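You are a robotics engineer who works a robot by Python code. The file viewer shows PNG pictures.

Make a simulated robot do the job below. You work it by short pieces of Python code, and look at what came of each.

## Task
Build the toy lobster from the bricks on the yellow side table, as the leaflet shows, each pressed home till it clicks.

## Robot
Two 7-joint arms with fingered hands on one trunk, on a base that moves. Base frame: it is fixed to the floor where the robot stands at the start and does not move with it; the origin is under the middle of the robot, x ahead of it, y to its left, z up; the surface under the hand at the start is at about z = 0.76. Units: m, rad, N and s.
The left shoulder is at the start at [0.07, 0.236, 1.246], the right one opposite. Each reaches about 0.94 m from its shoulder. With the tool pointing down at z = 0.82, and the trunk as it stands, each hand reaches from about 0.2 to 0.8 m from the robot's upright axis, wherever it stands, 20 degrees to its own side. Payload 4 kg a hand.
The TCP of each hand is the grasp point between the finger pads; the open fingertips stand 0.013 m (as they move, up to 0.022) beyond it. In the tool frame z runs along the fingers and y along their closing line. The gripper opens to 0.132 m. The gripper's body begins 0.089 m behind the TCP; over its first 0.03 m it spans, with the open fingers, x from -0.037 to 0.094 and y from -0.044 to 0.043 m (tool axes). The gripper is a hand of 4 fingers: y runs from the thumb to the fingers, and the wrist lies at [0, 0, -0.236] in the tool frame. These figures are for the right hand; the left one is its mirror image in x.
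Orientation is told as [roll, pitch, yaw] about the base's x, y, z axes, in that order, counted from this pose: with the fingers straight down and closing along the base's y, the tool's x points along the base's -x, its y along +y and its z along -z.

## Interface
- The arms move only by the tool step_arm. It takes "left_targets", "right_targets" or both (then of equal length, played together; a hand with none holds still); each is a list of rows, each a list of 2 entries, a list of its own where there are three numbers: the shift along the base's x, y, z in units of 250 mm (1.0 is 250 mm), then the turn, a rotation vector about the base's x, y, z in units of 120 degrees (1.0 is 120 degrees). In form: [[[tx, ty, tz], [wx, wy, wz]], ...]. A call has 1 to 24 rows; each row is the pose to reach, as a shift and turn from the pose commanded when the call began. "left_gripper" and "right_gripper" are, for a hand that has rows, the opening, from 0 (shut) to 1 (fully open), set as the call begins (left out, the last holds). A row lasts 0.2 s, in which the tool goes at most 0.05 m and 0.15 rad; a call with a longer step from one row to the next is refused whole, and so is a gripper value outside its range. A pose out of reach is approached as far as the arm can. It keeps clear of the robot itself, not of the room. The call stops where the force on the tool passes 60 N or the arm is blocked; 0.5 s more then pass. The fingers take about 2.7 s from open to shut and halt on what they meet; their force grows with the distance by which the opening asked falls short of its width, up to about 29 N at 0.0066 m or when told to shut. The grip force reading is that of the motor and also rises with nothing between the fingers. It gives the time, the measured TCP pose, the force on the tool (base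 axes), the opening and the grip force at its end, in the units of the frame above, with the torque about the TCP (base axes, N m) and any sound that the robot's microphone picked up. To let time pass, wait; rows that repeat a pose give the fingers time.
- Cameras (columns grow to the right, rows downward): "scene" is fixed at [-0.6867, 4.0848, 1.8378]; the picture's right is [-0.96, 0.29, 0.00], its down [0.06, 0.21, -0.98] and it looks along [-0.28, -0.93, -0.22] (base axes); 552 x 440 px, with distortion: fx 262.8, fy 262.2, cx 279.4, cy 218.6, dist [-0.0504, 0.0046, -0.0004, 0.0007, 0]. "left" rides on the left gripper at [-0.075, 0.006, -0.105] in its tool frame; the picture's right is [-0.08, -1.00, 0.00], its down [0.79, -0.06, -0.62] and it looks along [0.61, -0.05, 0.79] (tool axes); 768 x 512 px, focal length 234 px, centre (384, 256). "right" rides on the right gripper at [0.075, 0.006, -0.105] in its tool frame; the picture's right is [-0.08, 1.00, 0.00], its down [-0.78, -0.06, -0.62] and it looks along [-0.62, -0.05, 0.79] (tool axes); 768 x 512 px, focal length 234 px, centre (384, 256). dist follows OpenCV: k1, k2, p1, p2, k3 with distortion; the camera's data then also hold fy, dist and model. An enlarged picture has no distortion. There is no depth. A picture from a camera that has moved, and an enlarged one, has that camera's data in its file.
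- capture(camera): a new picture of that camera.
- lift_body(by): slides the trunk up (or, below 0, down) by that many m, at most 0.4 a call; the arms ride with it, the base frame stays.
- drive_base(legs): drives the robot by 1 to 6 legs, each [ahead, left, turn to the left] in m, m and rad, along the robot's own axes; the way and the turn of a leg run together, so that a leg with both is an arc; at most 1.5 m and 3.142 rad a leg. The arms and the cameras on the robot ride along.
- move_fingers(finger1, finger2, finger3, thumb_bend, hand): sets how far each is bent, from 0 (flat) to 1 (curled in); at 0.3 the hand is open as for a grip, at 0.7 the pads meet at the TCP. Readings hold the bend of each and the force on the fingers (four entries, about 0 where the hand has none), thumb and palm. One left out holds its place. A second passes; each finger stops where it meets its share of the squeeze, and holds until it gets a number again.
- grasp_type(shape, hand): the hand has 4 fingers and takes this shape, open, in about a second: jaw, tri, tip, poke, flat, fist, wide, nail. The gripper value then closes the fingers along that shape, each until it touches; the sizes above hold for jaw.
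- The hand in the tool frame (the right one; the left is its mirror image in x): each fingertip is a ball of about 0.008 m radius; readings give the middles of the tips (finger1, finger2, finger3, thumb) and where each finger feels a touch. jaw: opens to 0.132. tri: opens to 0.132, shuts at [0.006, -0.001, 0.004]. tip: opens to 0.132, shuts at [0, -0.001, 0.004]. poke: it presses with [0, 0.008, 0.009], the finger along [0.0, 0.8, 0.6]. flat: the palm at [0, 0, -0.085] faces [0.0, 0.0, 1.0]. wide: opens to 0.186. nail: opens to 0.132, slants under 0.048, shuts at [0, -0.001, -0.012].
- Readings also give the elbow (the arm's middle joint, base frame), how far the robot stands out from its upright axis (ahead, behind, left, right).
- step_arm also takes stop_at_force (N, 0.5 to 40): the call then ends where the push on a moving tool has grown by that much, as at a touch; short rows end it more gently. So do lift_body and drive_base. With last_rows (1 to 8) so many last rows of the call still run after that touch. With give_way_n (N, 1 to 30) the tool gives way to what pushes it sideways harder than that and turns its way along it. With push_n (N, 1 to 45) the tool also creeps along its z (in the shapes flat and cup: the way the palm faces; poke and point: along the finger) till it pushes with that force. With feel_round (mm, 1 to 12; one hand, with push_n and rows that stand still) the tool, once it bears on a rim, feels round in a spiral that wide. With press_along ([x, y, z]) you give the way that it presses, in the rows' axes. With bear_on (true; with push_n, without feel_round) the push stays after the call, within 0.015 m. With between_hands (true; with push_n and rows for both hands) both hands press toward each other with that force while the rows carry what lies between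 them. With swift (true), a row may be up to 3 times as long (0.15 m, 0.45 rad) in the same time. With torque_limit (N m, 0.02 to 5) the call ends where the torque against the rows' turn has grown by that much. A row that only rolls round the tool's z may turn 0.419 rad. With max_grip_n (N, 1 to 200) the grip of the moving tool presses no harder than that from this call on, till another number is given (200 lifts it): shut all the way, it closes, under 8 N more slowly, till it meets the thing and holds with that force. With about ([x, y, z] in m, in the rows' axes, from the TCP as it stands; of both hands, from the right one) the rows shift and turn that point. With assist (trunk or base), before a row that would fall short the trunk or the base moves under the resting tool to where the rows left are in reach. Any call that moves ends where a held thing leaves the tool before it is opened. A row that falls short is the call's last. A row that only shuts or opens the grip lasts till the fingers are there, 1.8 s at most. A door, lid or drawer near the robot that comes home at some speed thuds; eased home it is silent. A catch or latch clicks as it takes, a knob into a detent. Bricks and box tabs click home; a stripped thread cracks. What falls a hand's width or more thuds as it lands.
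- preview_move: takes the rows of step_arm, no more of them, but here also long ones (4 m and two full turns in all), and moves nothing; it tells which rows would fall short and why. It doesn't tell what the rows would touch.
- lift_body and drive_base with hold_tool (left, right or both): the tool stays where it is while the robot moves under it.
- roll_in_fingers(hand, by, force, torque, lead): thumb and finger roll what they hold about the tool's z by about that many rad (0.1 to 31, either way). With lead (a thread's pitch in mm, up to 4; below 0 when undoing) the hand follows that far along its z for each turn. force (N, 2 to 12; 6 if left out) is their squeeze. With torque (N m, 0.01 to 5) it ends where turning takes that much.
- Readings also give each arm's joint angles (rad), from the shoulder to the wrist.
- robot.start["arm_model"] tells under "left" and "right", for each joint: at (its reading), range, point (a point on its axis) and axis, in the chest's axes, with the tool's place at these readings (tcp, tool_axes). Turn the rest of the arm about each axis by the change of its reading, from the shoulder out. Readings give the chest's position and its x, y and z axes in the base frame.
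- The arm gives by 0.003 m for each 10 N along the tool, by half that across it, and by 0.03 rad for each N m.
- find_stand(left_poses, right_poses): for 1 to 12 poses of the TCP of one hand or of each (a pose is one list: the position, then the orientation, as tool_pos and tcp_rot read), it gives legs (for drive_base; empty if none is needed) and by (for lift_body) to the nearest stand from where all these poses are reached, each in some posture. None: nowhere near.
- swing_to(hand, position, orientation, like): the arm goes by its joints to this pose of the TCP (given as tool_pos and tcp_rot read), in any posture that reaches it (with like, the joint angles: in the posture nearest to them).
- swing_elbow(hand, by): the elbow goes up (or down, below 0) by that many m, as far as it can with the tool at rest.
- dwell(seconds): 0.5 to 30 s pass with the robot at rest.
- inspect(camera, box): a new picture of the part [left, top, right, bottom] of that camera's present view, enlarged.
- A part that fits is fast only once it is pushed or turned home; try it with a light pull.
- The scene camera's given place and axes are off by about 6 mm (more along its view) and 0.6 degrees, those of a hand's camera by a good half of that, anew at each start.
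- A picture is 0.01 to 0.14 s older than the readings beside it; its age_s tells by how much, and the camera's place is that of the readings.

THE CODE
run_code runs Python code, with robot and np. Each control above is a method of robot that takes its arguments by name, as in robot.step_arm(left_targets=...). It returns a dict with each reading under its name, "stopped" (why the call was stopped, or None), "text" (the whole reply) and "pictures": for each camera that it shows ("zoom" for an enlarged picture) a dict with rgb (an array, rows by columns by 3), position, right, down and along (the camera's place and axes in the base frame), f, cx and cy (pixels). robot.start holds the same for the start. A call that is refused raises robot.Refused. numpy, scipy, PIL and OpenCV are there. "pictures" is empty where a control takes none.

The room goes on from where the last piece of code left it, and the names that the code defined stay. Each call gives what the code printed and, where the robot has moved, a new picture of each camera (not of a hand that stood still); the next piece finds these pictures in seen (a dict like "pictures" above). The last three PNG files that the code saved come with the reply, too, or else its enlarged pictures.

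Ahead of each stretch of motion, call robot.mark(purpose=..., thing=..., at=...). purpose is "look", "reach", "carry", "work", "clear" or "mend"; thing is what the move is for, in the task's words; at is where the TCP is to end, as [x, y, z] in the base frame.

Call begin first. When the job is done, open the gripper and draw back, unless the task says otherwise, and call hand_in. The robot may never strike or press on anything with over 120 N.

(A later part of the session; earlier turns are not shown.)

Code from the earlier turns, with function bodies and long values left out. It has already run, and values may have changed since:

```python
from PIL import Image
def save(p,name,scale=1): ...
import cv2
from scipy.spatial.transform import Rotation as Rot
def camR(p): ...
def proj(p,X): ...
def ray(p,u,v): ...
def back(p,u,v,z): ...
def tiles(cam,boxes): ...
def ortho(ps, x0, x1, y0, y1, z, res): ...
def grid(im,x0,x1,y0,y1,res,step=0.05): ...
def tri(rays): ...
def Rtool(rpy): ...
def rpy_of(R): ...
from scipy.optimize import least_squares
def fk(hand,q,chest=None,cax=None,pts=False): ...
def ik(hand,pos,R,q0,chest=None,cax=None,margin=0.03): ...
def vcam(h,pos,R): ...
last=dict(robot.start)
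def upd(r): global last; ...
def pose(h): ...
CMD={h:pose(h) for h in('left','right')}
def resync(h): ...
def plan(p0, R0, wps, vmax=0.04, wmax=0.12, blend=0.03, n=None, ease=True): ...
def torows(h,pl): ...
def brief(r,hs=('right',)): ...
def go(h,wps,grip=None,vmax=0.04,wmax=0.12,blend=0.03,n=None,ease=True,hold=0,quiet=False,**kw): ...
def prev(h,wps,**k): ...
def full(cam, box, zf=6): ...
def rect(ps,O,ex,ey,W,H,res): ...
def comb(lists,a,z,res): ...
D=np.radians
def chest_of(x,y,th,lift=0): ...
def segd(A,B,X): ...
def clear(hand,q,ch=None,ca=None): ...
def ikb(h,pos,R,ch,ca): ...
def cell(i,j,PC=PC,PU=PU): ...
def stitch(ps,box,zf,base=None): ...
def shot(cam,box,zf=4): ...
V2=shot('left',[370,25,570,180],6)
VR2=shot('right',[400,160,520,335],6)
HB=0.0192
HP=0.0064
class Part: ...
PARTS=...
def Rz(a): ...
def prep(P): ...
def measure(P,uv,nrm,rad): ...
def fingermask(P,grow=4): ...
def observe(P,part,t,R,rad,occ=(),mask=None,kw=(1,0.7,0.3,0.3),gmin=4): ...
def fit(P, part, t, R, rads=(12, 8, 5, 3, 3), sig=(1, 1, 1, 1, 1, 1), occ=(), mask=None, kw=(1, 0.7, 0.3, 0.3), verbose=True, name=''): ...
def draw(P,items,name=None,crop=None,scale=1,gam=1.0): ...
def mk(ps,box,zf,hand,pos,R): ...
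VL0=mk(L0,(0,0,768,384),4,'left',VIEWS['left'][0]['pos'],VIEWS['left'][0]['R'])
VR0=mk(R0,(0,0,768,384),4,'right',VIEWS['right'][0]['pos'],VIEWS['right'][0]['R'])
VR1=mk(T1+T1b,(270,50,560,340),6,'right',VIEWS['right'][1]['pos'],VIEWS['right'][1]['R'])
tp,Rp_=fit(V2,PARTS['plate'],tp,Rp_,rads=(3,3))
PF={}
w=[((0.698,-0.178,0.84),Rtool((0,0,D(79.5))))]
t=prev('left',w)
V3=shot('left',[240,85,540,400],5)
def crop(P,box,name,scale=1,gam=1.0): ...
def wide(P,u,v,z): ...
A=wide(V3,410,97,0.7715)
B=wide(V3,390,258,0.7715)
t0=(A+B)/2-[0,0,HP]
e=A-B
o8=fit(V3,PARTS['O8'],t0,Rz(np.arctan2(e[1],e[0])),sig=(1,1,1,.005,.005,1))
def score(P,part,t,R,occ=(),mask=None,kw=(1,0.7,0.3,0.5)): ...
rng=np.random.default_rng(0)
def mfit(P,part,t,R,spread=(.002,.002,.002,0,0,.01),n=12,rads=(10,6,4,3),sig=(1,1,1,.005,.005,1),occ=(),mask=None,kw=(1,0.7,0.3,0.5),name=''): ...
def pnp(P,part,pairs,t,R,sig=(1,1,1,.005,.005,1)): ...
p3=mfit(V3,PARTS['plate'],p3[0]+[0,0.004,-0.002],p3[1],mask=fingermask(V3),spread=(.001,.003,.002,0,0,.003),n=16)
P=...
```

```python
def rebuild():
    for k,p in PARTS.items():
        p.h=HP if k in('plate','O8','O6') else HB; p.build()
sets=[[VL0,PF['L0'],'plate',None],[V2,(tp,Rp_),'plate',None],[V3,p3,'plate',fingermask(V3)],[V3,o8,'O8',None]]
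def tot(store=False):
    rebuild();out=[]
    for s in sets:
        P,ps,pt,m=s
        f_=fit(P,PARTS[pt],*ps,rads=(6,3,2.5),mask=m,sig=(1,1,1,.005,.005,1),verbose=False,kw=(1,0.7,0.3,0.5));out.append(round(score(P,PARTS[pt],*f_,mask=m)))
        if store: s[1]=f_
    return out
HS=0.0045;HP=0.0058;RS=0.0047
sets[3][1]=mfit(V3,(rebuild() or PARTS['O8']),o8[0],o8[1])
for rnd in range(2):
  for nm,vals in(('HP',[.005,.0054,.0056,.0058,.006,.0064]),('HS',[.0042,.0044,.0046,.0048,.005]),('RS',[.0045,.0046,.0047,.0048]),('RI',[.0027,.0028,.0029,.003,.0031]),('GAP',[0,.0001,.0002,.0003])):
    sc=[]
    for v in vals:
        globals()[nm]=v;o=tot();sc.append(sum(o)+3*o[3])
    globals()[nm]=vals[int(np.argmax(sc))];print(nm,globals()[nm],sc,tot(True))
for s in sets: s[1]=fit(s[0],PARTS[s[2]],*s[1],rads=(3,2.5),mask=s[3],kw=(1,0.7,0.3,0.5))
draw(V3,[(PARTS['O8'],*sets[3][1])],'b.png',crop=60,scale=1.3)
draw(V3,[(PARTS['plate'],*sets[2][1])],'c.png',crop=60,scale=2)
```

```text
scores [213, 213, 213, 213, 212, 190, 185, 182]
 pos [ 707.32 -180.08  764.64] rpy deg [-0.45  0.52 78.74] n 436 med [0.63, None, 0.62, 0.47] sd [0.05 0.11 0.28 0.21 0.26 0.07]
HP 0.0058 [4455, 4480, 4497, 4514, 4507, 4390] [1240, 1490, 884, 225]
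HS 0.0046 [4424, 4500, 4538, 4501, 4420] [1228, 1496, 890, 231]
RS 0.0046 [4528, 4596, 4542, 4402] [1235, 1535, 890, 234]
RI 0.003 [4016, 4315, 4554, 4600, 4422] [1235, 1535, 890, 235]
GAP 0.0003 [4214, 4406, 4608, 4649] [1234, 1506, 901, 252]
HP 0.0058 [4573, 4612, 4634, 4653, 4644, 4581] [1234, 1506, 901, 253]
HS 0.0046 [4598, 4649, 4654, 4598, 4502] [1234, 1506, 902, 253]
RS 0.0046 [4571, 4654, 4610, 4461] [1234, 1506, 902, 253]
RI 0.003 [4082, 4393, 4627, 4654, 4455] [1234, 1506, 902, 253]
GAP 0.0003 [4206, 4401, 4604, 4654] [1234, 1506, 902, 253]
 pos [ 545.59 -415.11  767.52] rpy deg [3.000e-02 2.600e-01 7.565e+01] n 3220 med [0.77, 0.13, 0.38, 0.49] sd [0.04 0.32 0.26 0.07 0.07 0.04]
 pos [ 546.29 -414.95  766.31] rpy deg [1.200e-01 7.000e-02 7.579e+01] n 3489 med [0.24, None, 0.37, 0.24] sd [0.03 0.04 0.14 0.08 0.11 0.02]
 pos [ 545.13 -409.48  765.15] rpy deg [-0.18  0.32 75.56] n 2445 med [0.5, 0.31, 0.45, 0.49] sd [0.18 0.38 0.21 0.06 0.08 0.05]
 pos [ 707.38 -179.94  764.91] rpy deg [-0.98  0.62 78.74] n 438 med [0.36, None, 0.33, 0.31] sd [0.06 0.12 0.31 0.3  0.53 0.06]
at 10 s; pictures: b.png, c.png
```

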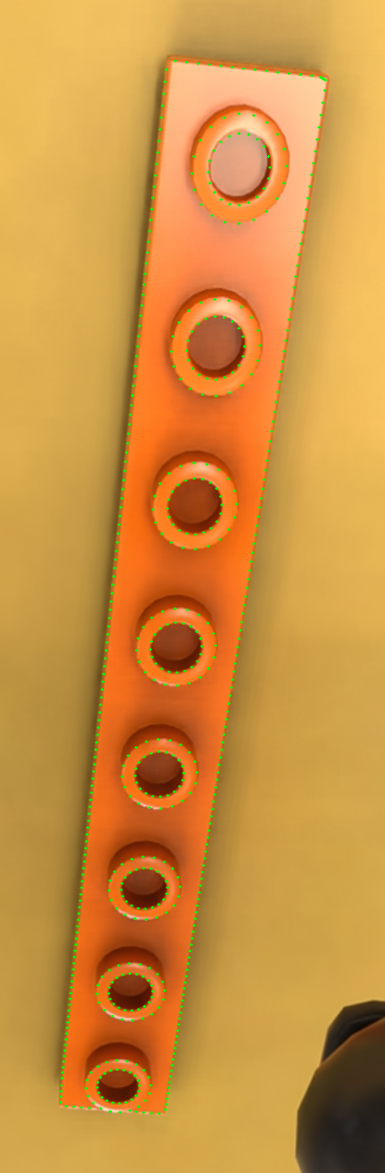

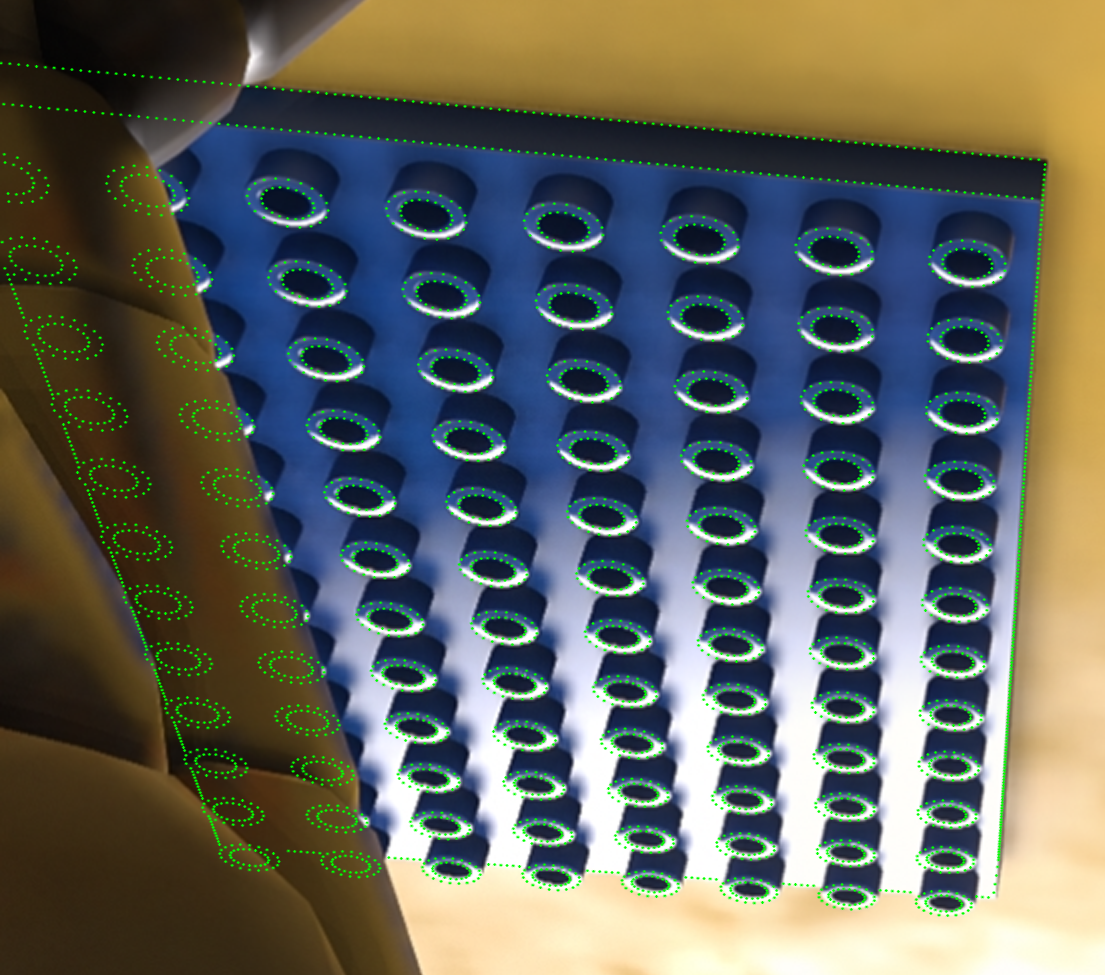

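```python
ZT=0.7655
init=dict(O8=('O8',.705,-.18,78.8),O6a=('O6',.612,-.068,61),O6b=('O6',.466,.349,131),tail=('S24',.587,.185,-57),B26=('B26',.68,-.478,-6),S22a=('S22',.478,-.238,-135),S22b=('S22',.522,.08,57),S23a=('S23',.298,-.517,163),S23b=('S23',.735,-.02,135),B22=('B22',.345,.19,40),e1=('eye',.5,.227,0),e2=('eye',.413,.188,0))
def pick_view(P,n,spread=0.004,N=16,dz=0,off=(0,0)):
    k,x,y,yw=init[n]
    return mfit(P,PARTS[k],np.array([x+off[0],y+off[1],ZT+dz]),Rz(D(yw)),spread=(spread,spread,0,0,0,.05),n=N,rads=(12,8,5,3),sig=(1,1,.002,.002,.002,1),name=n)
EST={}
for n in('O6b','tail','S22a','S22b','S23a','B22','e1','e2'): EST[n]=pick_view(VL0,n)
im=draw(VL0,[(PARTS[init[n][0]],*EST[n]) for n in EST]);Image.fromarray(im[:950,450:1550]).save('a.png');Image.fromarray(im[500:1150,2100:2750]).save('b.png')
ER={}
for n in('O8','O6a','B26','S23a','S23b'): ER[n]=pick_view(VR1,n,off=(-0.012,0.002) if n not in('S23a','B26') else (-0.004,0))
im=draw(VR1,[(PARTS[init[n][0]],*ER[n]) for n in ER]);Image.fromarray(im[1200:,:1200]).save('c.png')
```

```text
O6b scores [247, 247, 247, 247, 107, 97, 97, 92]
O6b pos [467.76 353.34 764.83] rpy deg [-2.0000e-02  2.0000e-02  1.3266e+02] n 403 med [0.24, 0.22, 0.52, 0.31] sd [0.31 1.04 1.25 0.11 0.11 0.13]
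tail scores [161, 161, 161, 161, 161, 161, 160, 160]
tail pos [591.22 180.67 764.16] rpy deg [ 1.000e-02  1.000e-02 -5.583e+01] n 280 med [0.21, 0.51, 0.26, 0.32] sd [0.1  0.45 1.17 0.11 0.11 0.3 ]
S22a scores [113, 113, 113, 113, 112, 112, 63, 55]
S22a pos [ 477.55 -246.    764.17] rpy deg [-0.0000e+00 -2.0000e-02 -1.3499e+02] n 198 med [0.37, 0.39, 0.54, 0.37] sd [0.36 1.15 1.57 0.11 0.11 0.72]
S22b scores [133, 133, 133, 133, 133, 133, 132, 132]
S22b pos [522.09  80.25 767.33] rpy deg [ 1.000e-02 -1.000e-02  5.687e+01] n 196 med [0.31, 0.08, 0.43, 0.36] sd [0.18 0.21 1.48 0.11 0.11 0.52]
S23a scores [102, 102, 100, 100, 99, 99, 99, 87]
S23a pos [ 304.19 -521.47  765.5 ] rpy deg [ 1.0000e-02 -2.0000e-02  1.6087e+02] n 189 med [0.26, 0.92, 1.04, 1.04] sd [1.11 2.44 1.64 0.11 0.11 0.93]
B22 scores [134, 133, 133, 132, 132, 131, 129, 129]
B22 pos [344.71 196.65 761.08] rpy deg [2.000e-02 1.000e-02 4.448e+01] n 238 med [0.31, 0.35, 0.44, 0.39] sd [0.97 0.74 1.67 0.11 0.11 0.73]
e1 scores [65, 64, 64, 64, 64, 64, 64, 64]
e1 pos [499.15 230.87 765.25] rpy deg [ 0.01  0.01 -7.1 ] n 105 med [0.25, 0.67, 1.13, 0.89] sd [0.35 1.09 1.99 0.11 0.11 3.99]
e2 scores [70, 70, 70, 69, 69, 69, 68, 26]
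e2 pos [409.31 193.2  764.52] rpy deg [ 0.000e+00  1.000e-02 -1.909e+01] n 105 med [0.21, 0.87, 0.76, 0.44] sd [0.84 0.9  1.99 0.11 0.11 4.92]
O8 scores [275, 274, 274, 273, 271, 269, 268, 268]
O8 pos [ 698.74 -178.65  761.67] rpy deg [-0.    0.   79.22] n 484 med [0.15, 0.12, 0.83, 0.64] sd [1.6  0.84 1.49 0.11 0.11 0.23]
O6a scores [225, 225, 225, 225, 224, 224, 224, 223]
O6a pos [602.79 -63.47 763.43] rpy deg [0.000e+00 2.000e-02 5.986e+01] n 387 med [0.23, 0.12, 0.57, 0.63] sd [1.49 1.43 1.71 0.11 0.11 0.24]
B26 scores [290, 290, 290, 290, 289, 288, 284, 273]
B26 pos [ 684.32 -478.67  758.68] rpy deg [ 0.    0.02 -6.66] n 553 med [0.24, 0.21, 0.5, 0.56] sd [1.4  0.17 1.3  0.11 0.11 0.17]
S23a scores [66, 64, 64, 63, 63, 62, 60, 57]
S23a pos [ 292.54 -510.53  764.16] rpy deg [ 1.0000e-02 -0.0000e+00  1.6214e+02] n 111 med [0.39, 0.46, 0.29, 0.88] sd [0.47 0.33 1.56 0.11 0.11 0.47]
S23b scores [115, 114, 114, 113, 112, 112, 111, 110]
S23b pos [739.44 -12.87 761.41] rpy deg [ -0.     0.   136.35] n 193 med [0.25, 0.72, 0.93, 0.87] sd [2.07 1.67 1.76 0.11 0.11 1.02]
at 10 s; pictures: a.png, b.png, c.png
```

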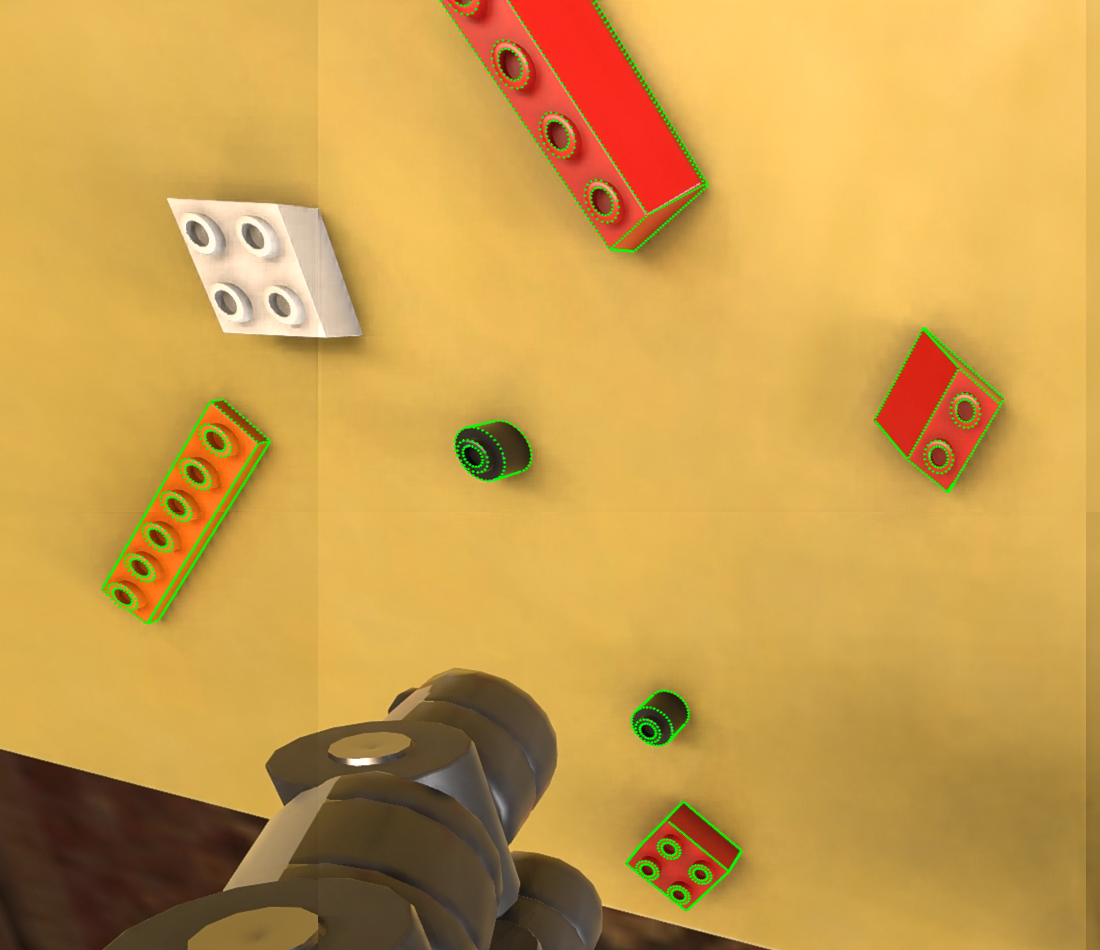

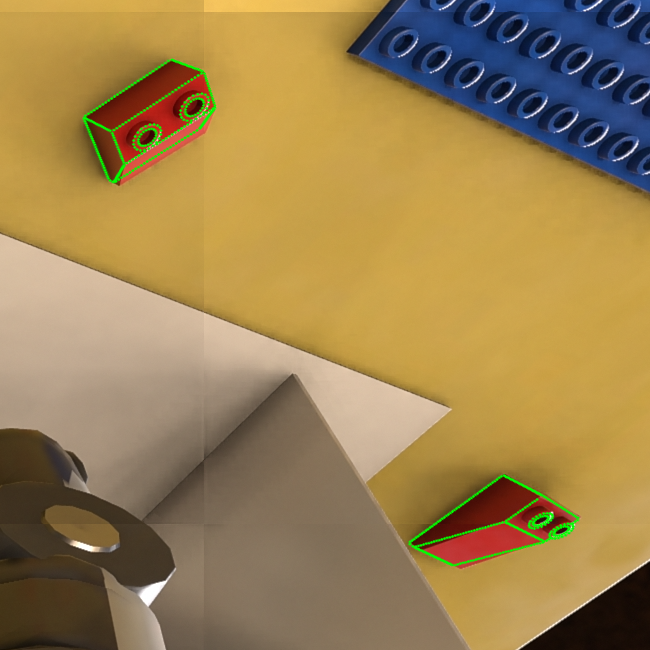

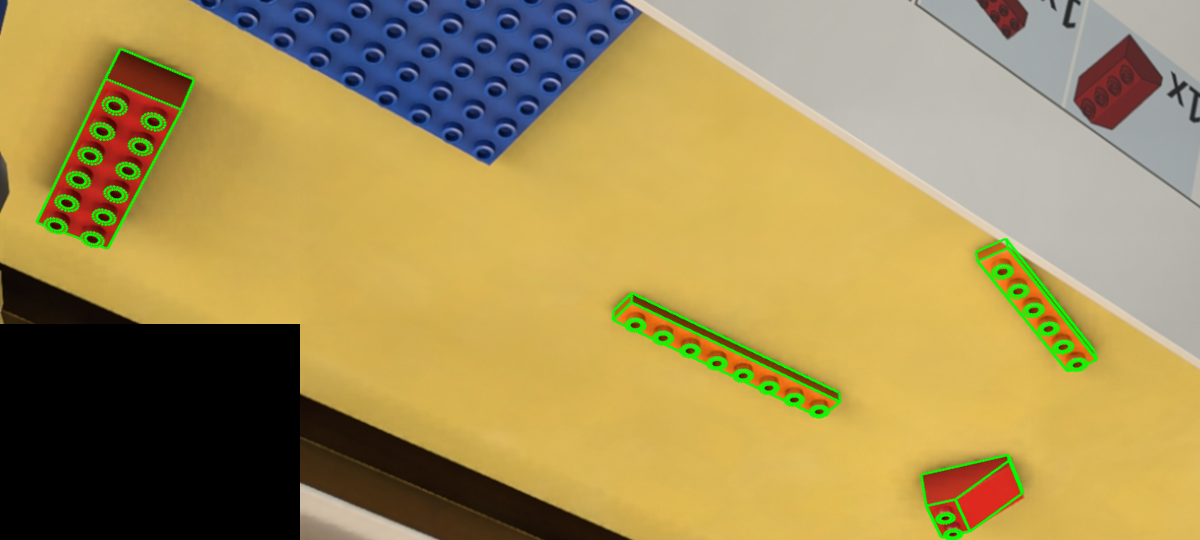

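```python
HO=0.0058
def rebuild():
    for k,p in PARTS.items():
        p.h=HP if k=='plate' else HO if k in('O8','O6') else HB; p.build()
def scan(nm,vals,items):
    sc=[]
    for v in vals:
        globals()[nm]=v;rebuild();s=[]
        for P,n,ps in items:
            pt=PARTS[init[n][0]];f_=fit(P,pt,*ps,rads=(5,3,2.5),sig=(1,1,.003,.002,.002,1),verbose=False);s.append(score(P,pt,*f_))
        sc.append(np.round(s))
    sc=np.array(sc);globals()[nm]=vals[int(np.argmax(sc.sum(1)))];rebuild();print(nm,globals()[nm],vals,sc.sum(1))
scan('HO',[.0054,.0056,.0058,.006,.0062,.0064,.0068],[(VL0,'O6b',EST['O6b']),(VR1,'O8',ER['O8']),(VR1,'O6a',ER['O6a'])])
scan('LIP',[.003,.004,.0045,.005,.0055,.006,.0065,.007],[(VL0,n,EST[n]) for n in('tail','S22a','S22b','S23a')]+[(VR1,'S23b',ER['S23b'])])
scan('HB',[.018,.0184,.0188,.0192,.0196,.02],[(VL0,n,EST[n]) for n in('tail','S22a','S23a','B22','e1')]+[(VR1,'S23b',ER['S23b']),(VR1,'B26',ER['B26'])])
def drawtips(P,im,scale=1,off=(0,0)):
    h=P['hand'];tips=np.array(last[h+'_fingertips'])
    cpos=np.array(P['position']);Rt=camR(P).T@CN[h][1];tpos=cpos-Rt@CN[h][0]
    for tip in tips[[1,3]]:
        c=tpos+Rt@tip;d=c-cpos;L=np.linalg.norm(d);d/=L;a=np.cross(d,[1,0,0]);a/=np.linalg.norm(a);b=np.cross(d,a)
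        for t in np.arange(48)*np.pi/24:
            u,v=(proj(P,c+0.008*(a*np.cos(t)+b*np.sin(t)))-off)*scale;cv2.circle(im,(int(u),int(v)),1,(0,255,0),-1)
    return im
def mount(Ps):
    t=np.mean([P['tR'].T@(np.array(P['position'])-P['tpos']) for P in Ps],0)
    R=Rot.from_matrix(np.array([camR(P)@P['tR'] for P in Ps])).mean().as_matrix();return t,R
CN={'left':mount([VL0,V2,V3]),'right':mount([VR0,VR1,VR2])};print(CN)
im=np.ascontiguousarray(np.clip((V3['rgb']/255.)**0.6*255,0,255).astype(np.uint8));im=cv2.resize(im,None,fx=2,fy=2)
Image.fromarray(drawtips(V3,im,2)[1350:2150,700:2400]).save('a.png')
```

```text
HO 0.0058 [0.0054, 0.0056, 0.0058, 0.006, 0.0062, 0.0064, 0.0068] [723. 740. 747. 746. 746. 731. 687.]
LIP 0.007 [0.003, 0.004, 0.0045, 0.005, 0.0055, 0.006, 0.0065, 0.007] [621. 634. 644. 654. 666. 691. 715. 726.]
HB 0.0188 [0.018, 0.0184, 0.0188, 0.0192, 0.0196, 0.02] [1058. 1095. 1101. 1076. 1033. 1005.]
{'left': (array([-0.07290101,  0.00474697, -0.10666743]), array([[-7.80086495e-02, -9.96952558e-01, -4.98641636e-04],
       [ 7.85145197e-01, -6.11270910e-02, -6.16287676e-01],
       [ 6.14379094e-01, -4.84672753e-02,  7.87520954e-01]])), 'right': (array([ 0.07334808,  0.00606691, -0.10613358]), array([[-7.66555512e-02,  9.97057595e-01,  2.79943928e-04],
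       [-7.85932300e-01, -6.02510876e-02, -6.15369992e-01],
       [-6.13542457e-01, -4.73915428e-02,  7.88238349e-01]]))}
at 10 s; pictures: a.png
```

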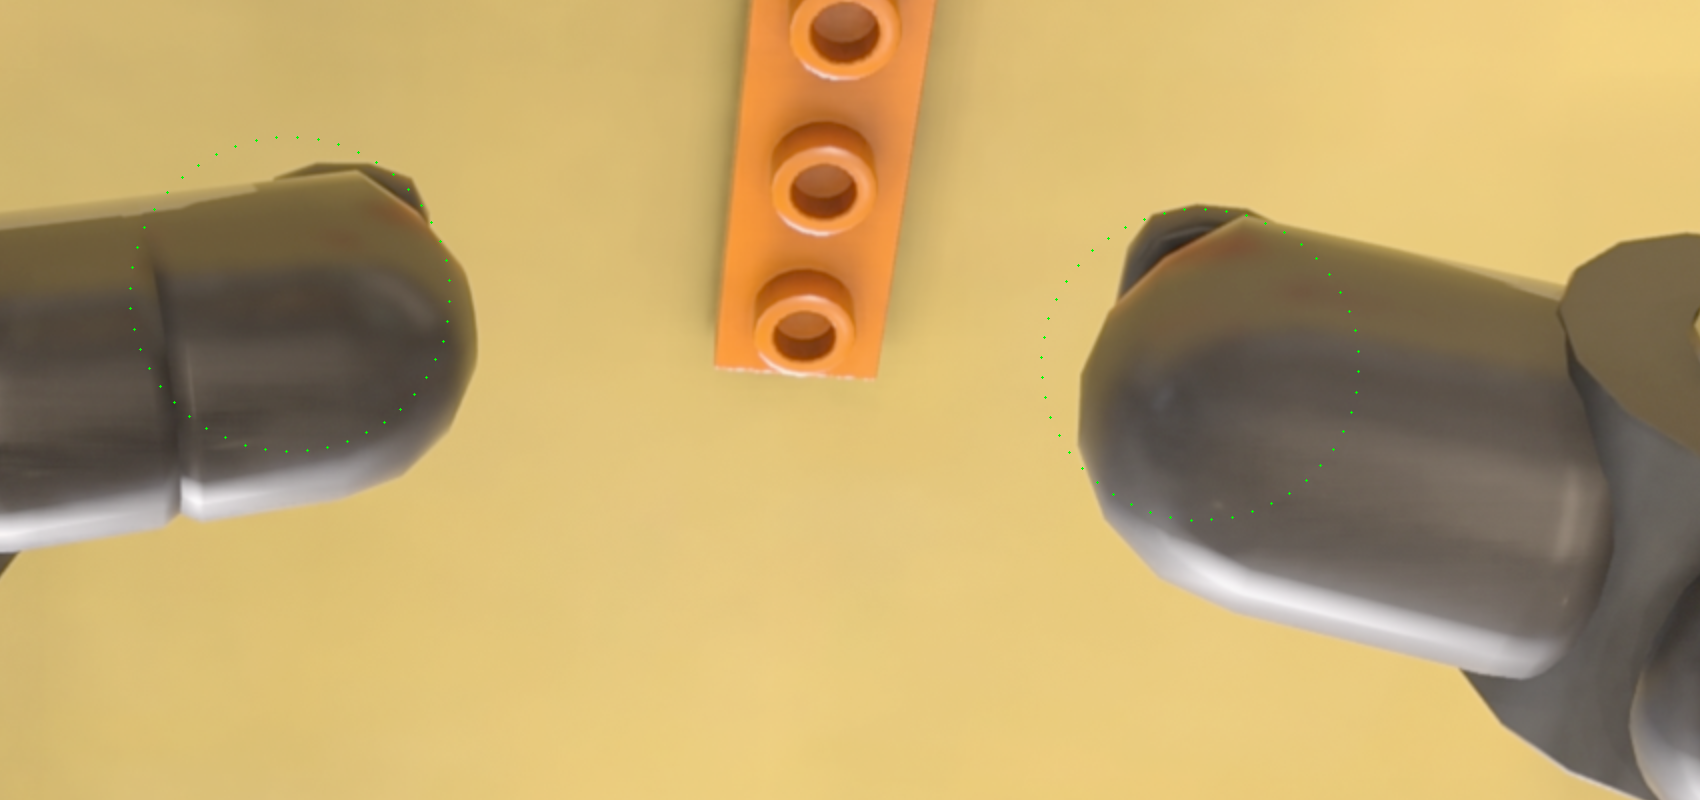

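```python
scan('LIP',[.0065,.007,.0075,.008,.0085,.009],[(VL0,n,EST[n]) for n in('tail','S22a','S22b','S23a')]+[(VR1,'S23b',ER['S23b'])])
CC={'left':np.zeros(6),'right':np.zeros(6)}   # mount correction in camera axes (m, rad)
def nominal(P):
    if 'nom' not in P: P['nom']=(np.array(P['position'],float),Rot.from_matrix(camR(P)).as_matrix())
    return P['nom']
def corrected(P,c,e=np.zeros(6)):
    p,C=nominal(P);c=c+e
    C2=Rot.from_rotvec(c[3:]).as_matrix().T@C
    return dict(position=p+C.T@c[:3],right=C2[0],down=C2[1],along=C2[2],f=P['f'],cx=P['cx'],cy=P['cy'])
def applyc(P): P.update(corrected(P,CC[P['hand']]));return P
OBS=[]
def addobs(P,name,part,ps,mask=None,occ=()):
    fit(P,part,*ps,rads=(3,2.5),mask=mask,occ=occ,kw=(1,0.7,0.3,0.5),sig=(1,1,1,.02,.02,1),verbose=False);o=fit.last
    k=np.where(o['w']>0.05)[0];k=k[np.linspace(0,len(k)-1,min(len(k),300)).astype(int)]
    OBS.append(dict(P=P,name=name,X=o['X'][k],n=o['n'][k],m=o['m'][k],w=np.sqrt(o['w'][k]),ps=ps))
TIPOBS=[]
def ba(hand,verbose=True):
    ob=[o for o in OBS if o['P']['hand']==hand];names=sorted({o['name'] for o in ob});vs=[]
    for o in ob:
        if not any(o['P'] is v for v in vs): vs.append(o['P'])
    x0=[CC[hand]*1e3,[ZT*1e3]]
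    for n in names:
        ps=[o['ps'] for o in ob if o['name']==n][-1];x0.append([ps[0][0]*1e3,ps[0][1]*1e3,Rot.from_matrix(ps[1]).as_euler('xyz')[2]*1e3])
    x0=np.concatenate(x0+[np.zeros(6*len(vs))]);nb=7+3*len(names)
    def f(x):
        x=x*1e-3;r=[x[:6]/np.r_[[.003]*3,[.005]*3],(x[nb:].reshape(-1,6)/np.r_[[.0006]*3,[.0015]*3]).ravel()]
        for o in ob:
            i=names.index(o['name']);j=[v is o['P'] for v in vs].index(True);q=x[7+3*i:10+3*i]
            Pc=corrected(o['P'],x[:6],x[nb+6*j:nb+6*j+6])
            r.append(((proj(Pc,o['X']@Rz(q[2]).T+[q[0],q[1],x[6]])-o['m'])*o['n']).sum(1)*o['w']/1.5)
        for hd,tip,uv,sd in TIPOBS:
            if hd!=hand: continue
            c=Rot.from_rotvec(x[3:6]).as_matrix().T@(CN[hand][1]@(tip-CN[hand][0])-x[:3])
            r.append((np.array([384,256])+234.44*c[:2]/c[2]-uv)/sd)
        return np.concatenate(r)
    s=least_squares(f,x0);x=s.x*1e-3;sd=np.sqrt(np.diag(np.linalg.inv(s.jac.T@s.jac)))
    CC[hand]=x[:6]
    out={n:(np.array([x[7+3*i],x[8+3*i],x[6]]),Rz(x[9+3*i])) for i,n in enumerate(names)}
    if verbose:
        print('cam',np.round(x[:6]*1e3,2),'sd',np.round(sd[:6],2),'ZT',round(x[6]*1e3,2),round(sd[6],2),'cost',round(s.cost))
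        for i,n in enumerate(names): print(' ',n,np.round(x[7+3*i:9+3*i]*1e3,1),round(np.degrees(x[9+3*i]),2),np.round(sd[7+3*i:10+3*i],2))
        print(np.round(x[nb:].reshape(-1,6)*1e3,1))
    return out
for s,n in zip(sets,('plate','plate','plate','O8')): addobs(s[0],n,PARTS[s[2]],s[1],s[3])
# middle of the two tip balls as seen (wide-picture pixels)
mid=np.array([(312+1262)/2+700,(345+410)/2+1350])/10+[240,85]
tips=np.array(last['left_fingertips']);TIPOBS.append(('left',(tips[1]+tips[3])/2,mid,np.array([0.8,2.0])))
BAL=ba('left')
```

```text
LIP 0.007 [0.0065, 0.007, 0.0075, 0.008, 0.0085, 0.009] [735. 740. 723. 702. 670. 648.]
cam [-1.71 -1.06  6.48  3.14 -0.92 -5.08] sd [0.38 0.88 1.46 1.21 1.86 2.21] ZT 759.54 1.6 cost 38
  O8 [ 705.3 -182.1] 79.09 [0.6  0.68 2.85]
  plate [ 544.7 -411.8] 75.88 [1.   0.54 2.68]
[[-0.2 -0.1  0.2 -0.8 -0.2 -0.5]
 [ 0.  -0.1  0.4 -0.3 -0.6  1.7]
 [ 0.3  0.5 -0.4  1.1  0.8 -1.7]]
at 10 s; pictures: none, as the robot has not moved
```

```python
ZT=0.7595
def tcp_for(center,psi,z,offy=-0.001,offx=0.0):
    R=Rtool((0,0,psi));p=np.array([center[0],center[1],z])-R@np.array([offx,offy,0]);return p,R
p,R=tcp_for(BAL['O8'][0],D(79.1),0.767)
r=go('left',[(p+[0,0,0.03],R),(p,R)],vmax=0.025)
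r=go('left',[(p-[0,0,0.014],R)],vmax=0.002,ease=False,stop_at_force=2.5)
print(r['text'])
```

```text
t=11.7 stopped=None
 left pos [0.7018, -0.1793, 0.7697] rot [0.001, -0.006, 1.387] F [-0.4, 0.1, 0.6] M [0.03, -0.03, 0.01] w 0.03 ff 0.0 q [1.517, 0.354, -2.086, 1.14, -1.063, 0.162, -0.668]
t=14.2 stopped=stopped in row 8 (left hand): the force on the tool changed by as much as was asked; the commanded pose now lies on the row's line, as far along as the tool got
 left pos [0.7033, -0.1805, 0.7571] rot [-0.001, -0.006, 1.387] F [-0.4, -0.1, 1.0] M [0.02, 0.01, -0.01] w 0.0301 ff 0.1 q [1.494, 0.342, -2.091, 1.107, -1.047, 0.164, -0.679]
clock: 14.2
left_tool_pos: [0.7033, -0.1805, 0.7571]
left_tcp_rot: [-0.001, -0.006, 1.387]
left_contact_force: [-0.4, -0.1, 1.0]
left_moment: [0.02, 0.01, -0.01]
left_grip_width: 0.0301
left_finger_force: 0.1
left_shape: nail
left_bend: [0.01, 0.66, 0.01, 0.5]
left_finger forces: [0.0, 0.0, 0.0, 0.1, 0.2, 0.0]
left_fingertips: [[-0.0233, 0.1026, -0.0123], [-0.0004, 0.0219, -0.0106], [0.0233, 0.1036, -0.0121], [-0.0001, -0.0247, -0.0129]]
left_joint angles: [1.494, 0.342, -2.091, 1.107, -1.047, 0.164, -0.679]
left_elbow: [0.5259, 0.001, 1.2073]
right_tool_pos: [0.2273, -0.6751, 1.1067]
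right_tcp_rot: [0.005, 0.0, 0.269]
right_contact_force: [0.1, 0.3, -0.6]
right_moment: [0.02, 0.02, 0.03]
right_grip_width: 0.132
right_finger_force: 0.1
right_shape: jaw
right_bend: [0.3, 0.3, 0.3, 0.3]
right_finger forces: [0.0, 0.0, 0.0, 0.1, 0.0, 0.0]
right_fingertips: [[0.0227, 0.0739, 0.0054], [-0.0002, 0.0744, 0.0047], [-0.0231, 0.0739, 0.0053], [-0.0003, -0.0744, 0.0035]]
right_joint angles: [0.461, 2.278, -0.164, 2.489, -1.227, 0.663, 0.293]
right_elbow: [-0.0679, -0.7033, 1.4614]
left joints allow a turn about the tool's z of: [2.618, -4.014]
trunk travel left (down, up): [-0.727, 0.213]
robot x, y, heading: [0.0542, -0.2183, -0.242]
stands out: [0.696, 0.288, 0.41, 0.589]
chest position: [0.0586, -0.2176, 1.2472]
chest axes: [[0.9698, -0.2437, -0.0028], [0.2437, 0.9698, 0.0009], [0.0025, -0.0015, 1.0]]
stopped in row 8 (left hand): the force on the tool changed by as much as was asked; the commanded pose now lies on the row's line, as far along as the tool got
at 14 s; pictures: scene, left
```

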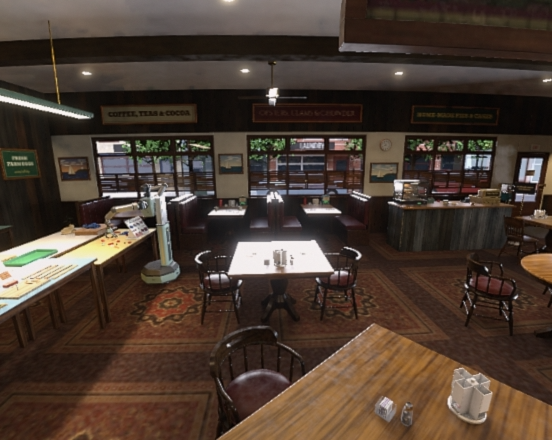

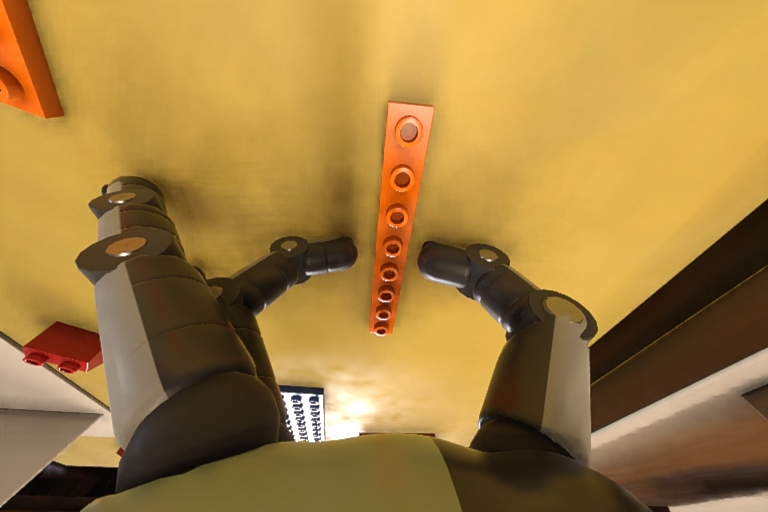

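```python
V4=applyc(shot('left',[300,90,480,345],5))
f4=mfit(V4,PARTS['O8'],*BAL['O8'],rads=(14,8,5,3),sig=(1,1,1,.005,.005,1),mask=fingermask(V4),n=8)
addobs(V4,'O8',PARTS['O8'],f4,fingermask(V4))
CN['left']=mount([VL0,V2,V3,V4])
BAL=ba('left');applyc(V4)
def toolof(P):
    p,C=nominal(P);h=P['hand'];Rt=C.T@CN[h][1];return p-Rt@CN[h][0],Rt
def intool(P,ps):
    tp_,Rt=toolof(P);return Rt.T@(ps[0]-tp_),Rt.T@ps[1]
f4=fit(V4,PARTS['O8'],*BAL['O8'],rads=(8,5,3,2.5),sig=(1,1,1,.005,.005,1),mask=fingermask(V4))
print('tool',toolof(V4)[0],rpy_of(toolof(V4)[1]),'part in tool',intool(V4,f4)[0],np.degrees(Rot.from_matrix(intool(V4,f4)[1]).as_euler('xyz')))
draw(V4,[(PARTS['O8'],*f4)],'a.png',gam=0.7)
```

```text
scores [229, 228, 184, 147, 80, 44, 35, 33]
 pos [ 703.53 -181.    759.27] rpy deg [ 0.08  0.   79.07] n 447 med [0.39, 1.22, 0.82, 0.68] sd [0.03 0.06 0.11 0.12 0.21 0.04]
cam [-0.95 -0.24  6.61  3.53 -0.35 -5.99] sd [0.36 0.86 1.38 1.05 1.81 2.14] ZT 759.82 1.54 cost 50
  O8 [ 705.  -182.4] 79.14 [0.49 0.61 2.71]
  plate [ 544.5 -412.4] 75.94 [0.91 0.51 2.61]
[[-0.4 -0.1  0.2 -1.  -0.3 -0.6]
 [-0.1 -0.3  0.3  0.1 -0.7  1.6]
 [-0.6  0.2 -0.5  1.1  0.1 -1.9]
 [ 0.7  0.6  0.2 -0.1  0.6  0.4]]
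 pos [ 704.32 -182.42  758.95] rpy deg [4.000e-02 1.600e-01 7.894e+01] n 405 med [0.78, 2.84, 0.92, 0.64] sd [0.04 0.07 0.14 0.16 0.25 0.05]
tool [ 0.70222334 -0.17882735  0.75739055] [-4.04862004e-04 -4.25933156e-03  1.38644748e+00] part in tool [ 0.00314473 -0.00272414 -0.00156839] [-179.9418592    -0.40445754 -179.49951714]
at 14 s; pictures: a.png
```

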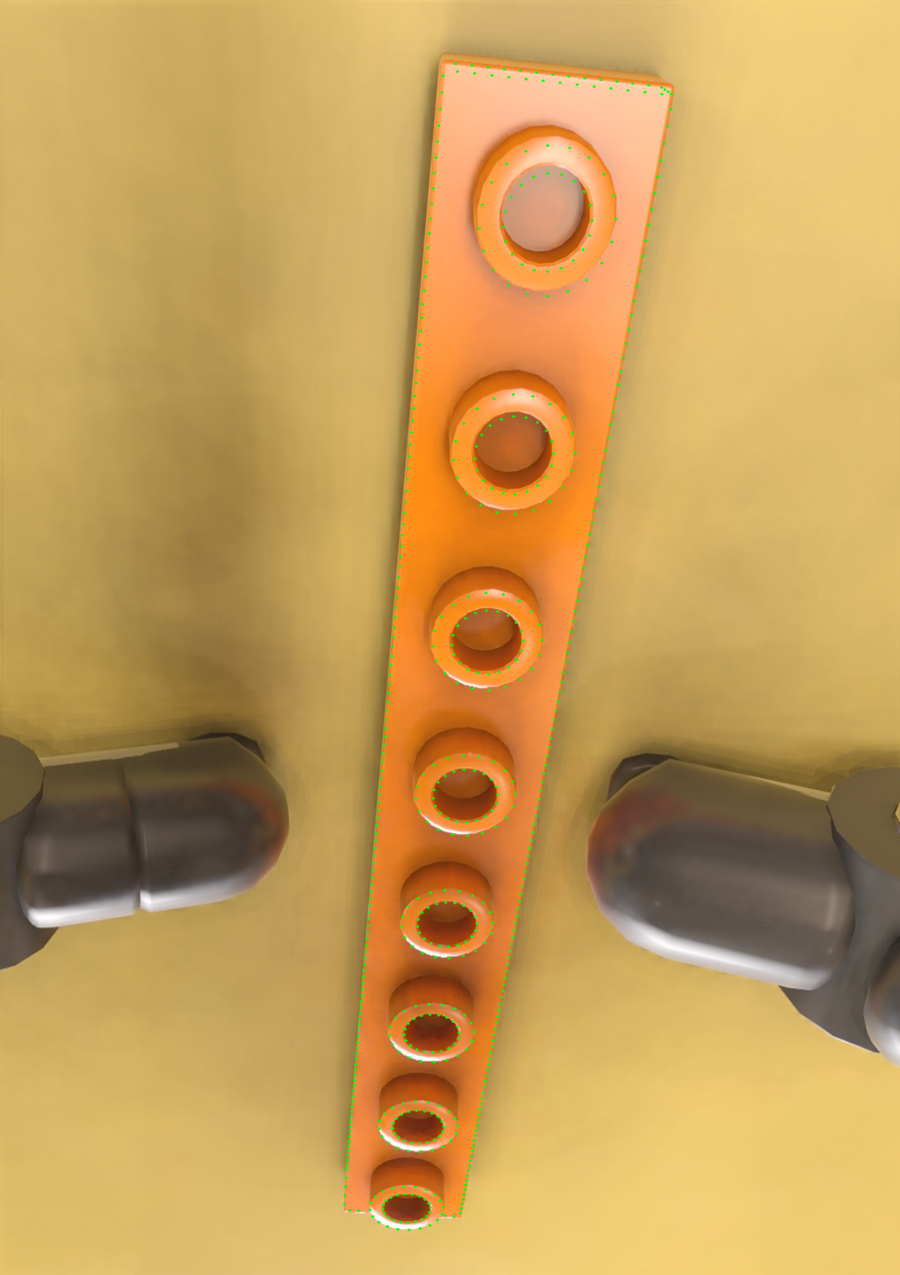

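```python
def rel(h,d,rv=(0,0,0),**k):
    p,R=CMD[h];return go(h,[(p+np.array(d,float),Rot.from_rotvec(rv).as_matrix()@R)],**k)
def squeeze(h,g,n=8,**k):
    r=upd(robot.step_arm(**{h+'_targets':[[[0,0,0],[0,0,0]]],h+'_gripper':g},max_grip_n=n,**k));brief(r,(h,));print(r[h+'_fingertips'][1],r[h+'_fingertips'][3],r[h+'_finger forces'],[l for l in r['text'].split('\n') if 'touch' in l or 'sound' in l or 'heard' in l]);return r
Rt=toolof(V4)[1];d=Rt@np.array([0.003,-0.0015,0])+[0,0,0.0013]
r=rel('left',d,n=1,ease=False)
r=squeeze('left',0.0,8)
print(r['text'])
```

```text
t=14.7 stopped=None
 left pos [0.7042, -0.1841, 0.7582] rot [0.001, -0.006, 1.387] F [0.4, 0.4, 0.0] M [0.01, 0.01, 0.03] w 0.0301 ff 0.1 q [1.494, 0.332, -2.089, 1.098, -1.051, 0.168, -0.677]
t=16.2 stopped=None
 left pos [0.7045, -0.1836, 0.7583] rot [0.001, -0.006, 1.388] F [-0.8, -0.3, 1.7] M [0.0, 0.06, 0.03] w 0.0104 ff 5.1 q [1.494, 0.332, -2.089, 1.096, -1.051, 0.168, -0.679]
[0.0003, 0.0114, -0.0109] [-0.0001, -0.0168, -0.0135] [0.3, 3.7, 0.3, 0.0, 3.3, 0.0] ['left_touch: [-, [0.0, 0.005, -0.006], -, [0.0001, -0.0104, -0.0078]]']
clock: 16.2
left_tool_pos: [0.7045, -0.1836, 0.7583]
left_tcp_rot: [0.001, -0.006, 1.388]
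left_contact_force: [-0.8, -0.3, 1.7]
left_mean force: [-0.13, -0.13, 0.17]
left_moment: [0.0, 0.06, 0.03]
left_grip_width: 0.0104
left_finger_force: 5.1
left_shape: nail
left_bend: [0.05, 0.73, 0.05, 0.55]
left_finger forces: [0.3, 3.7, 0.3, 0.0, 3.3, 0.0]
left_fingertips: [[-0.0235, 0.0992, -0.0091], [0.0003, 0.0114, -0.0109], [0.0236, 0.0986, -0.0085], [-0.0001, -0.0168, -0.0135]]
left_touch: [-, [0.0, 0.005, -0.006], -, [0.0001, -0.0104, -0.0078]]
left_joint angles: [1.494, 0.332, -2.089, 1.096, -1.051, 0.168, -0.679]
left_elbow: [0.5276, -0.0012, 1.2056]
right_tool_pos: [0.2271, -0.6752, 1.1067]
right_tcp_rot: [0.003, 0.0, 0.269]
right_contact_force: [-0.4, -0.6, -0.1]
right_mean force: [-0.01, -0.11, 0.28]
right_moment: [-0.03, 0.01, 0.0]
right_grip_width: 0.132
right_finger_force: 0.0
right_shape: jaw
right_bend: [0.3, 0.3, 0.3, 0.3]
right_finger forces: [0.0, 0.1, 0.0, 0.0, 0.0, 0.0]
right_fingertips: [[0.0227, 0.0739, 0.0054], [-0.0002, 0.0744, 0.0047], [-0.0231, 0.0739, 0.0053], [-0.0003, -0.0744, 0.0035]]
right_joint angles: [0.461, 2.278, -0.164, 2.489, -1.227, 0.661, 0.293]
right_elbow: [-0.0679, -0.7033, 1.4614]
left joints allow a turn about the tool's z of: [2.618, -4.014]
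trunk travel left (down, up): [-0.727, 0.213]
robot x, y, heading: [0.0542, -0.2183, -0.242]
stands out: [0.694, 0.288, 0.406, 0.589]
chest position: [0.0584, -0.2177, 1.2472]
chest axes: [[0.9698, -0.2438, -0.0026], [0.2438, 0.9698, 0.001], [0.0023, -0.0016, 1.0]]
at 16 s; pictures: scene, left
```

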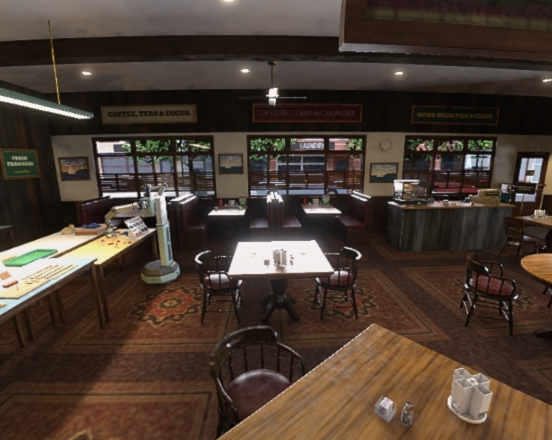

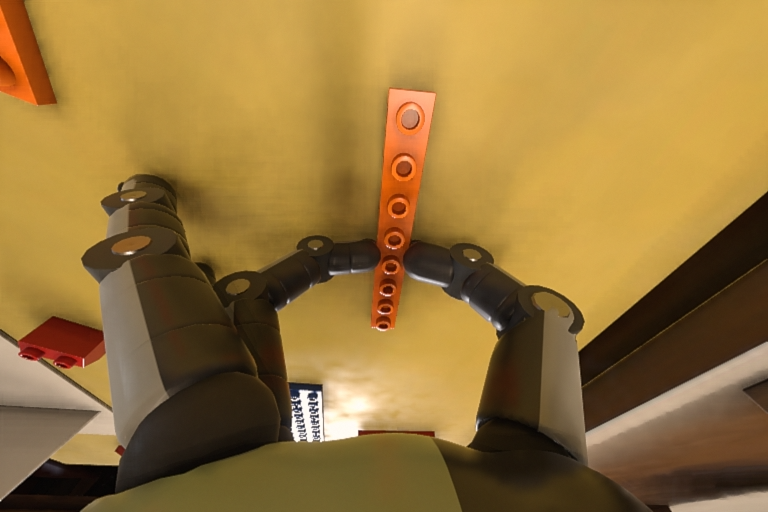

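```python
robot.mark(purpose='carry',thing='orange 1x8 plate',at=[0.55,-0.389,0.768])
r=rel('left',[0,0,0.03],vmax=0.008)
def fing(r,h): print(r[h+'_fingertips'],r[h+'_finger forces'],r.get(h+'_touch'),r[h+'_bend'])
fing(r,'left')
V5=applyc(shot('left',[300,70,480,345],5))
tp5,Rt5=toolof(V5)
f5=mfit(V5,PARTS['O8'],tp5+Rt5@np.array([0,-0.0025,-0.001]),Rz(D(79)),rads=(16,10,5,3),spread=(.002,.002,.002,.02,.02,.01),sig=(1,1,1,.05,.05,1),mask=fingermask(V5),n=16)
print('part in tool',intool(V5,f5)[0],np.degrees(Rot.from_matrix(intool(V5,f5)[1]).as_euler('xyz')))
draw(V5,[(PARTS['O8'],*f5)],'a.png',gam=0.7)
```

```text
t=17.7 stopped=None
 left pos [0.7025, -0.1834, 0.7884] rot [-0.001, -0.006, 1.388] F [-0.4, -0.9, 0.9] M [0.01, 0.01, 0.02] w 0.008 ff 8.5 q [1.548, 0.363, -2.066, 1.164, -1.096, 0.168, -0.66]
[[-0.023, 0.079, 0.0027], [0.0, 0.01, -0.0114], [0.0232, 0.0799, 0.0032], [0.0003, -0.0175, -0.0115]] [0.1, 6.9, 0.0, 0.0, 6.9, 0.1] [None, [-0.0009, 0.0043, -0.005], None, [-0.0002, -0.01, -0.0036]] [0.25, 0.73, 0.25, 0.55]
 scores [211, 209, 204, 188, 184, 182, 170, 169]
 pos [ 706.15 -182.19  787.79] rpy deg [6.000e-02 2.200e-01 7.944e+01] n 415 med [0.28, None, 0.55, 0.64] sd [0.03 0.06 0.11 0.14 0.34 0.04]
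part in tool [-0.00076256 -0.0035031   0.00142669] [-179.83423987   -0.53929206  179.80626988]
at 18 s; pictures: scene, left, a.png
```

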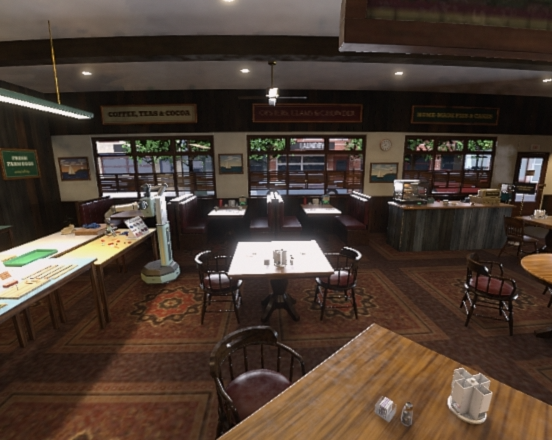

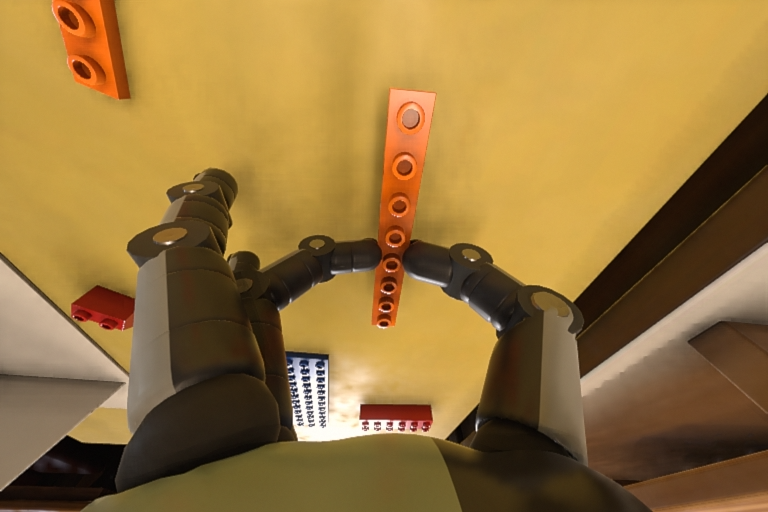

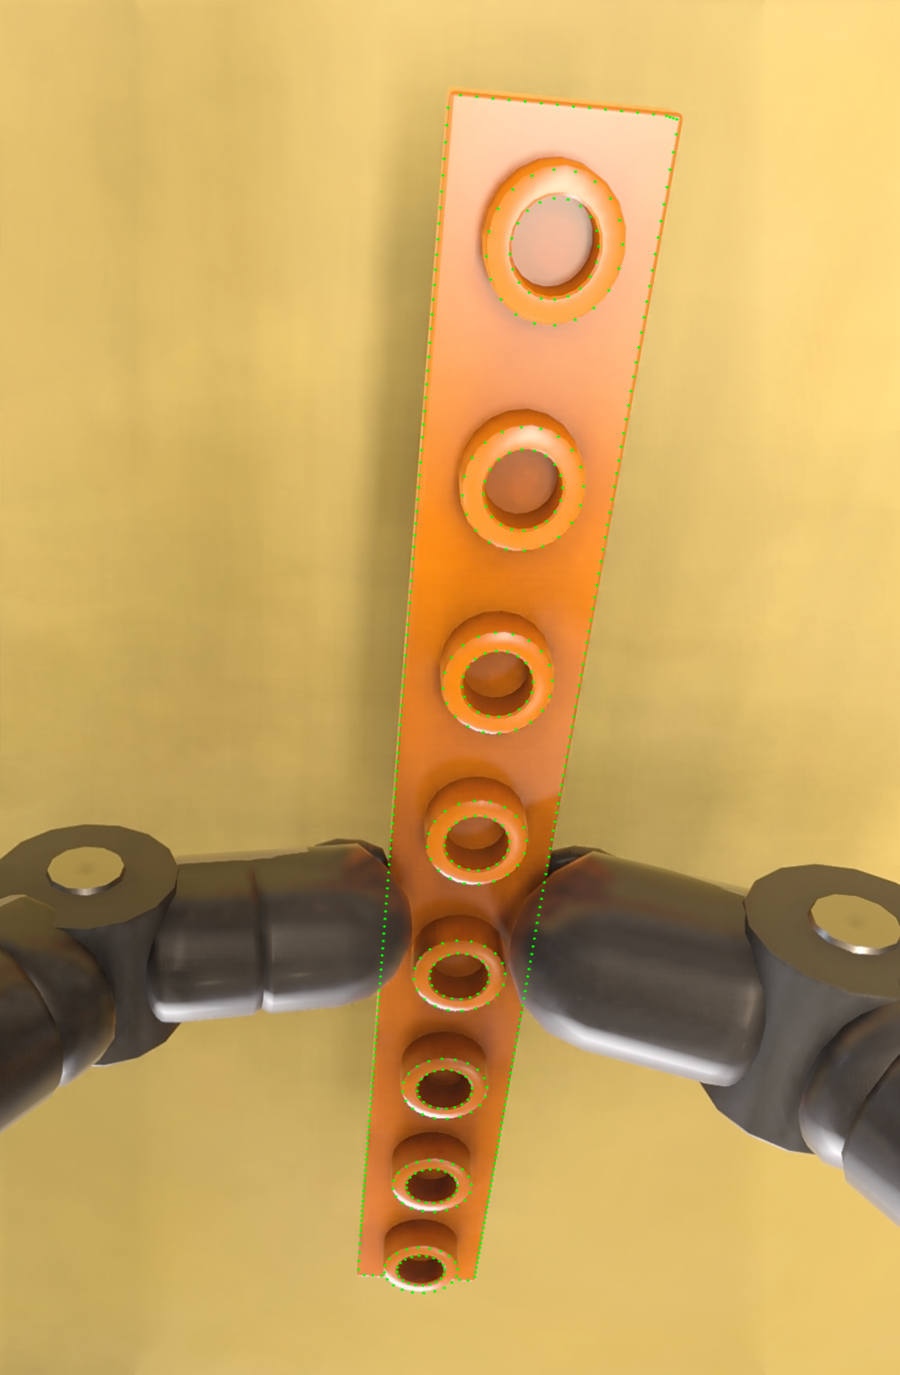

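```python
r=robot.capture(camera='left');print(r.keys());print(r['text'])
r=robot.preview_move(left_targets=[[[0,0,0],[0,0,0]]]);print(r['text'])
```

```text
dict_keys(['stopped', 'text', 'taken', 'pictures'])
taken
every row is in reach
left fingertips at the last pose, as now bent (base frame): [[0.63, -0.146, 0.785], [0.694, -0.182, 0.799], [0.62, -0.191, 0.785], [0.72, -0.187, 0.8]]
at 18 s; pictures: scene
```

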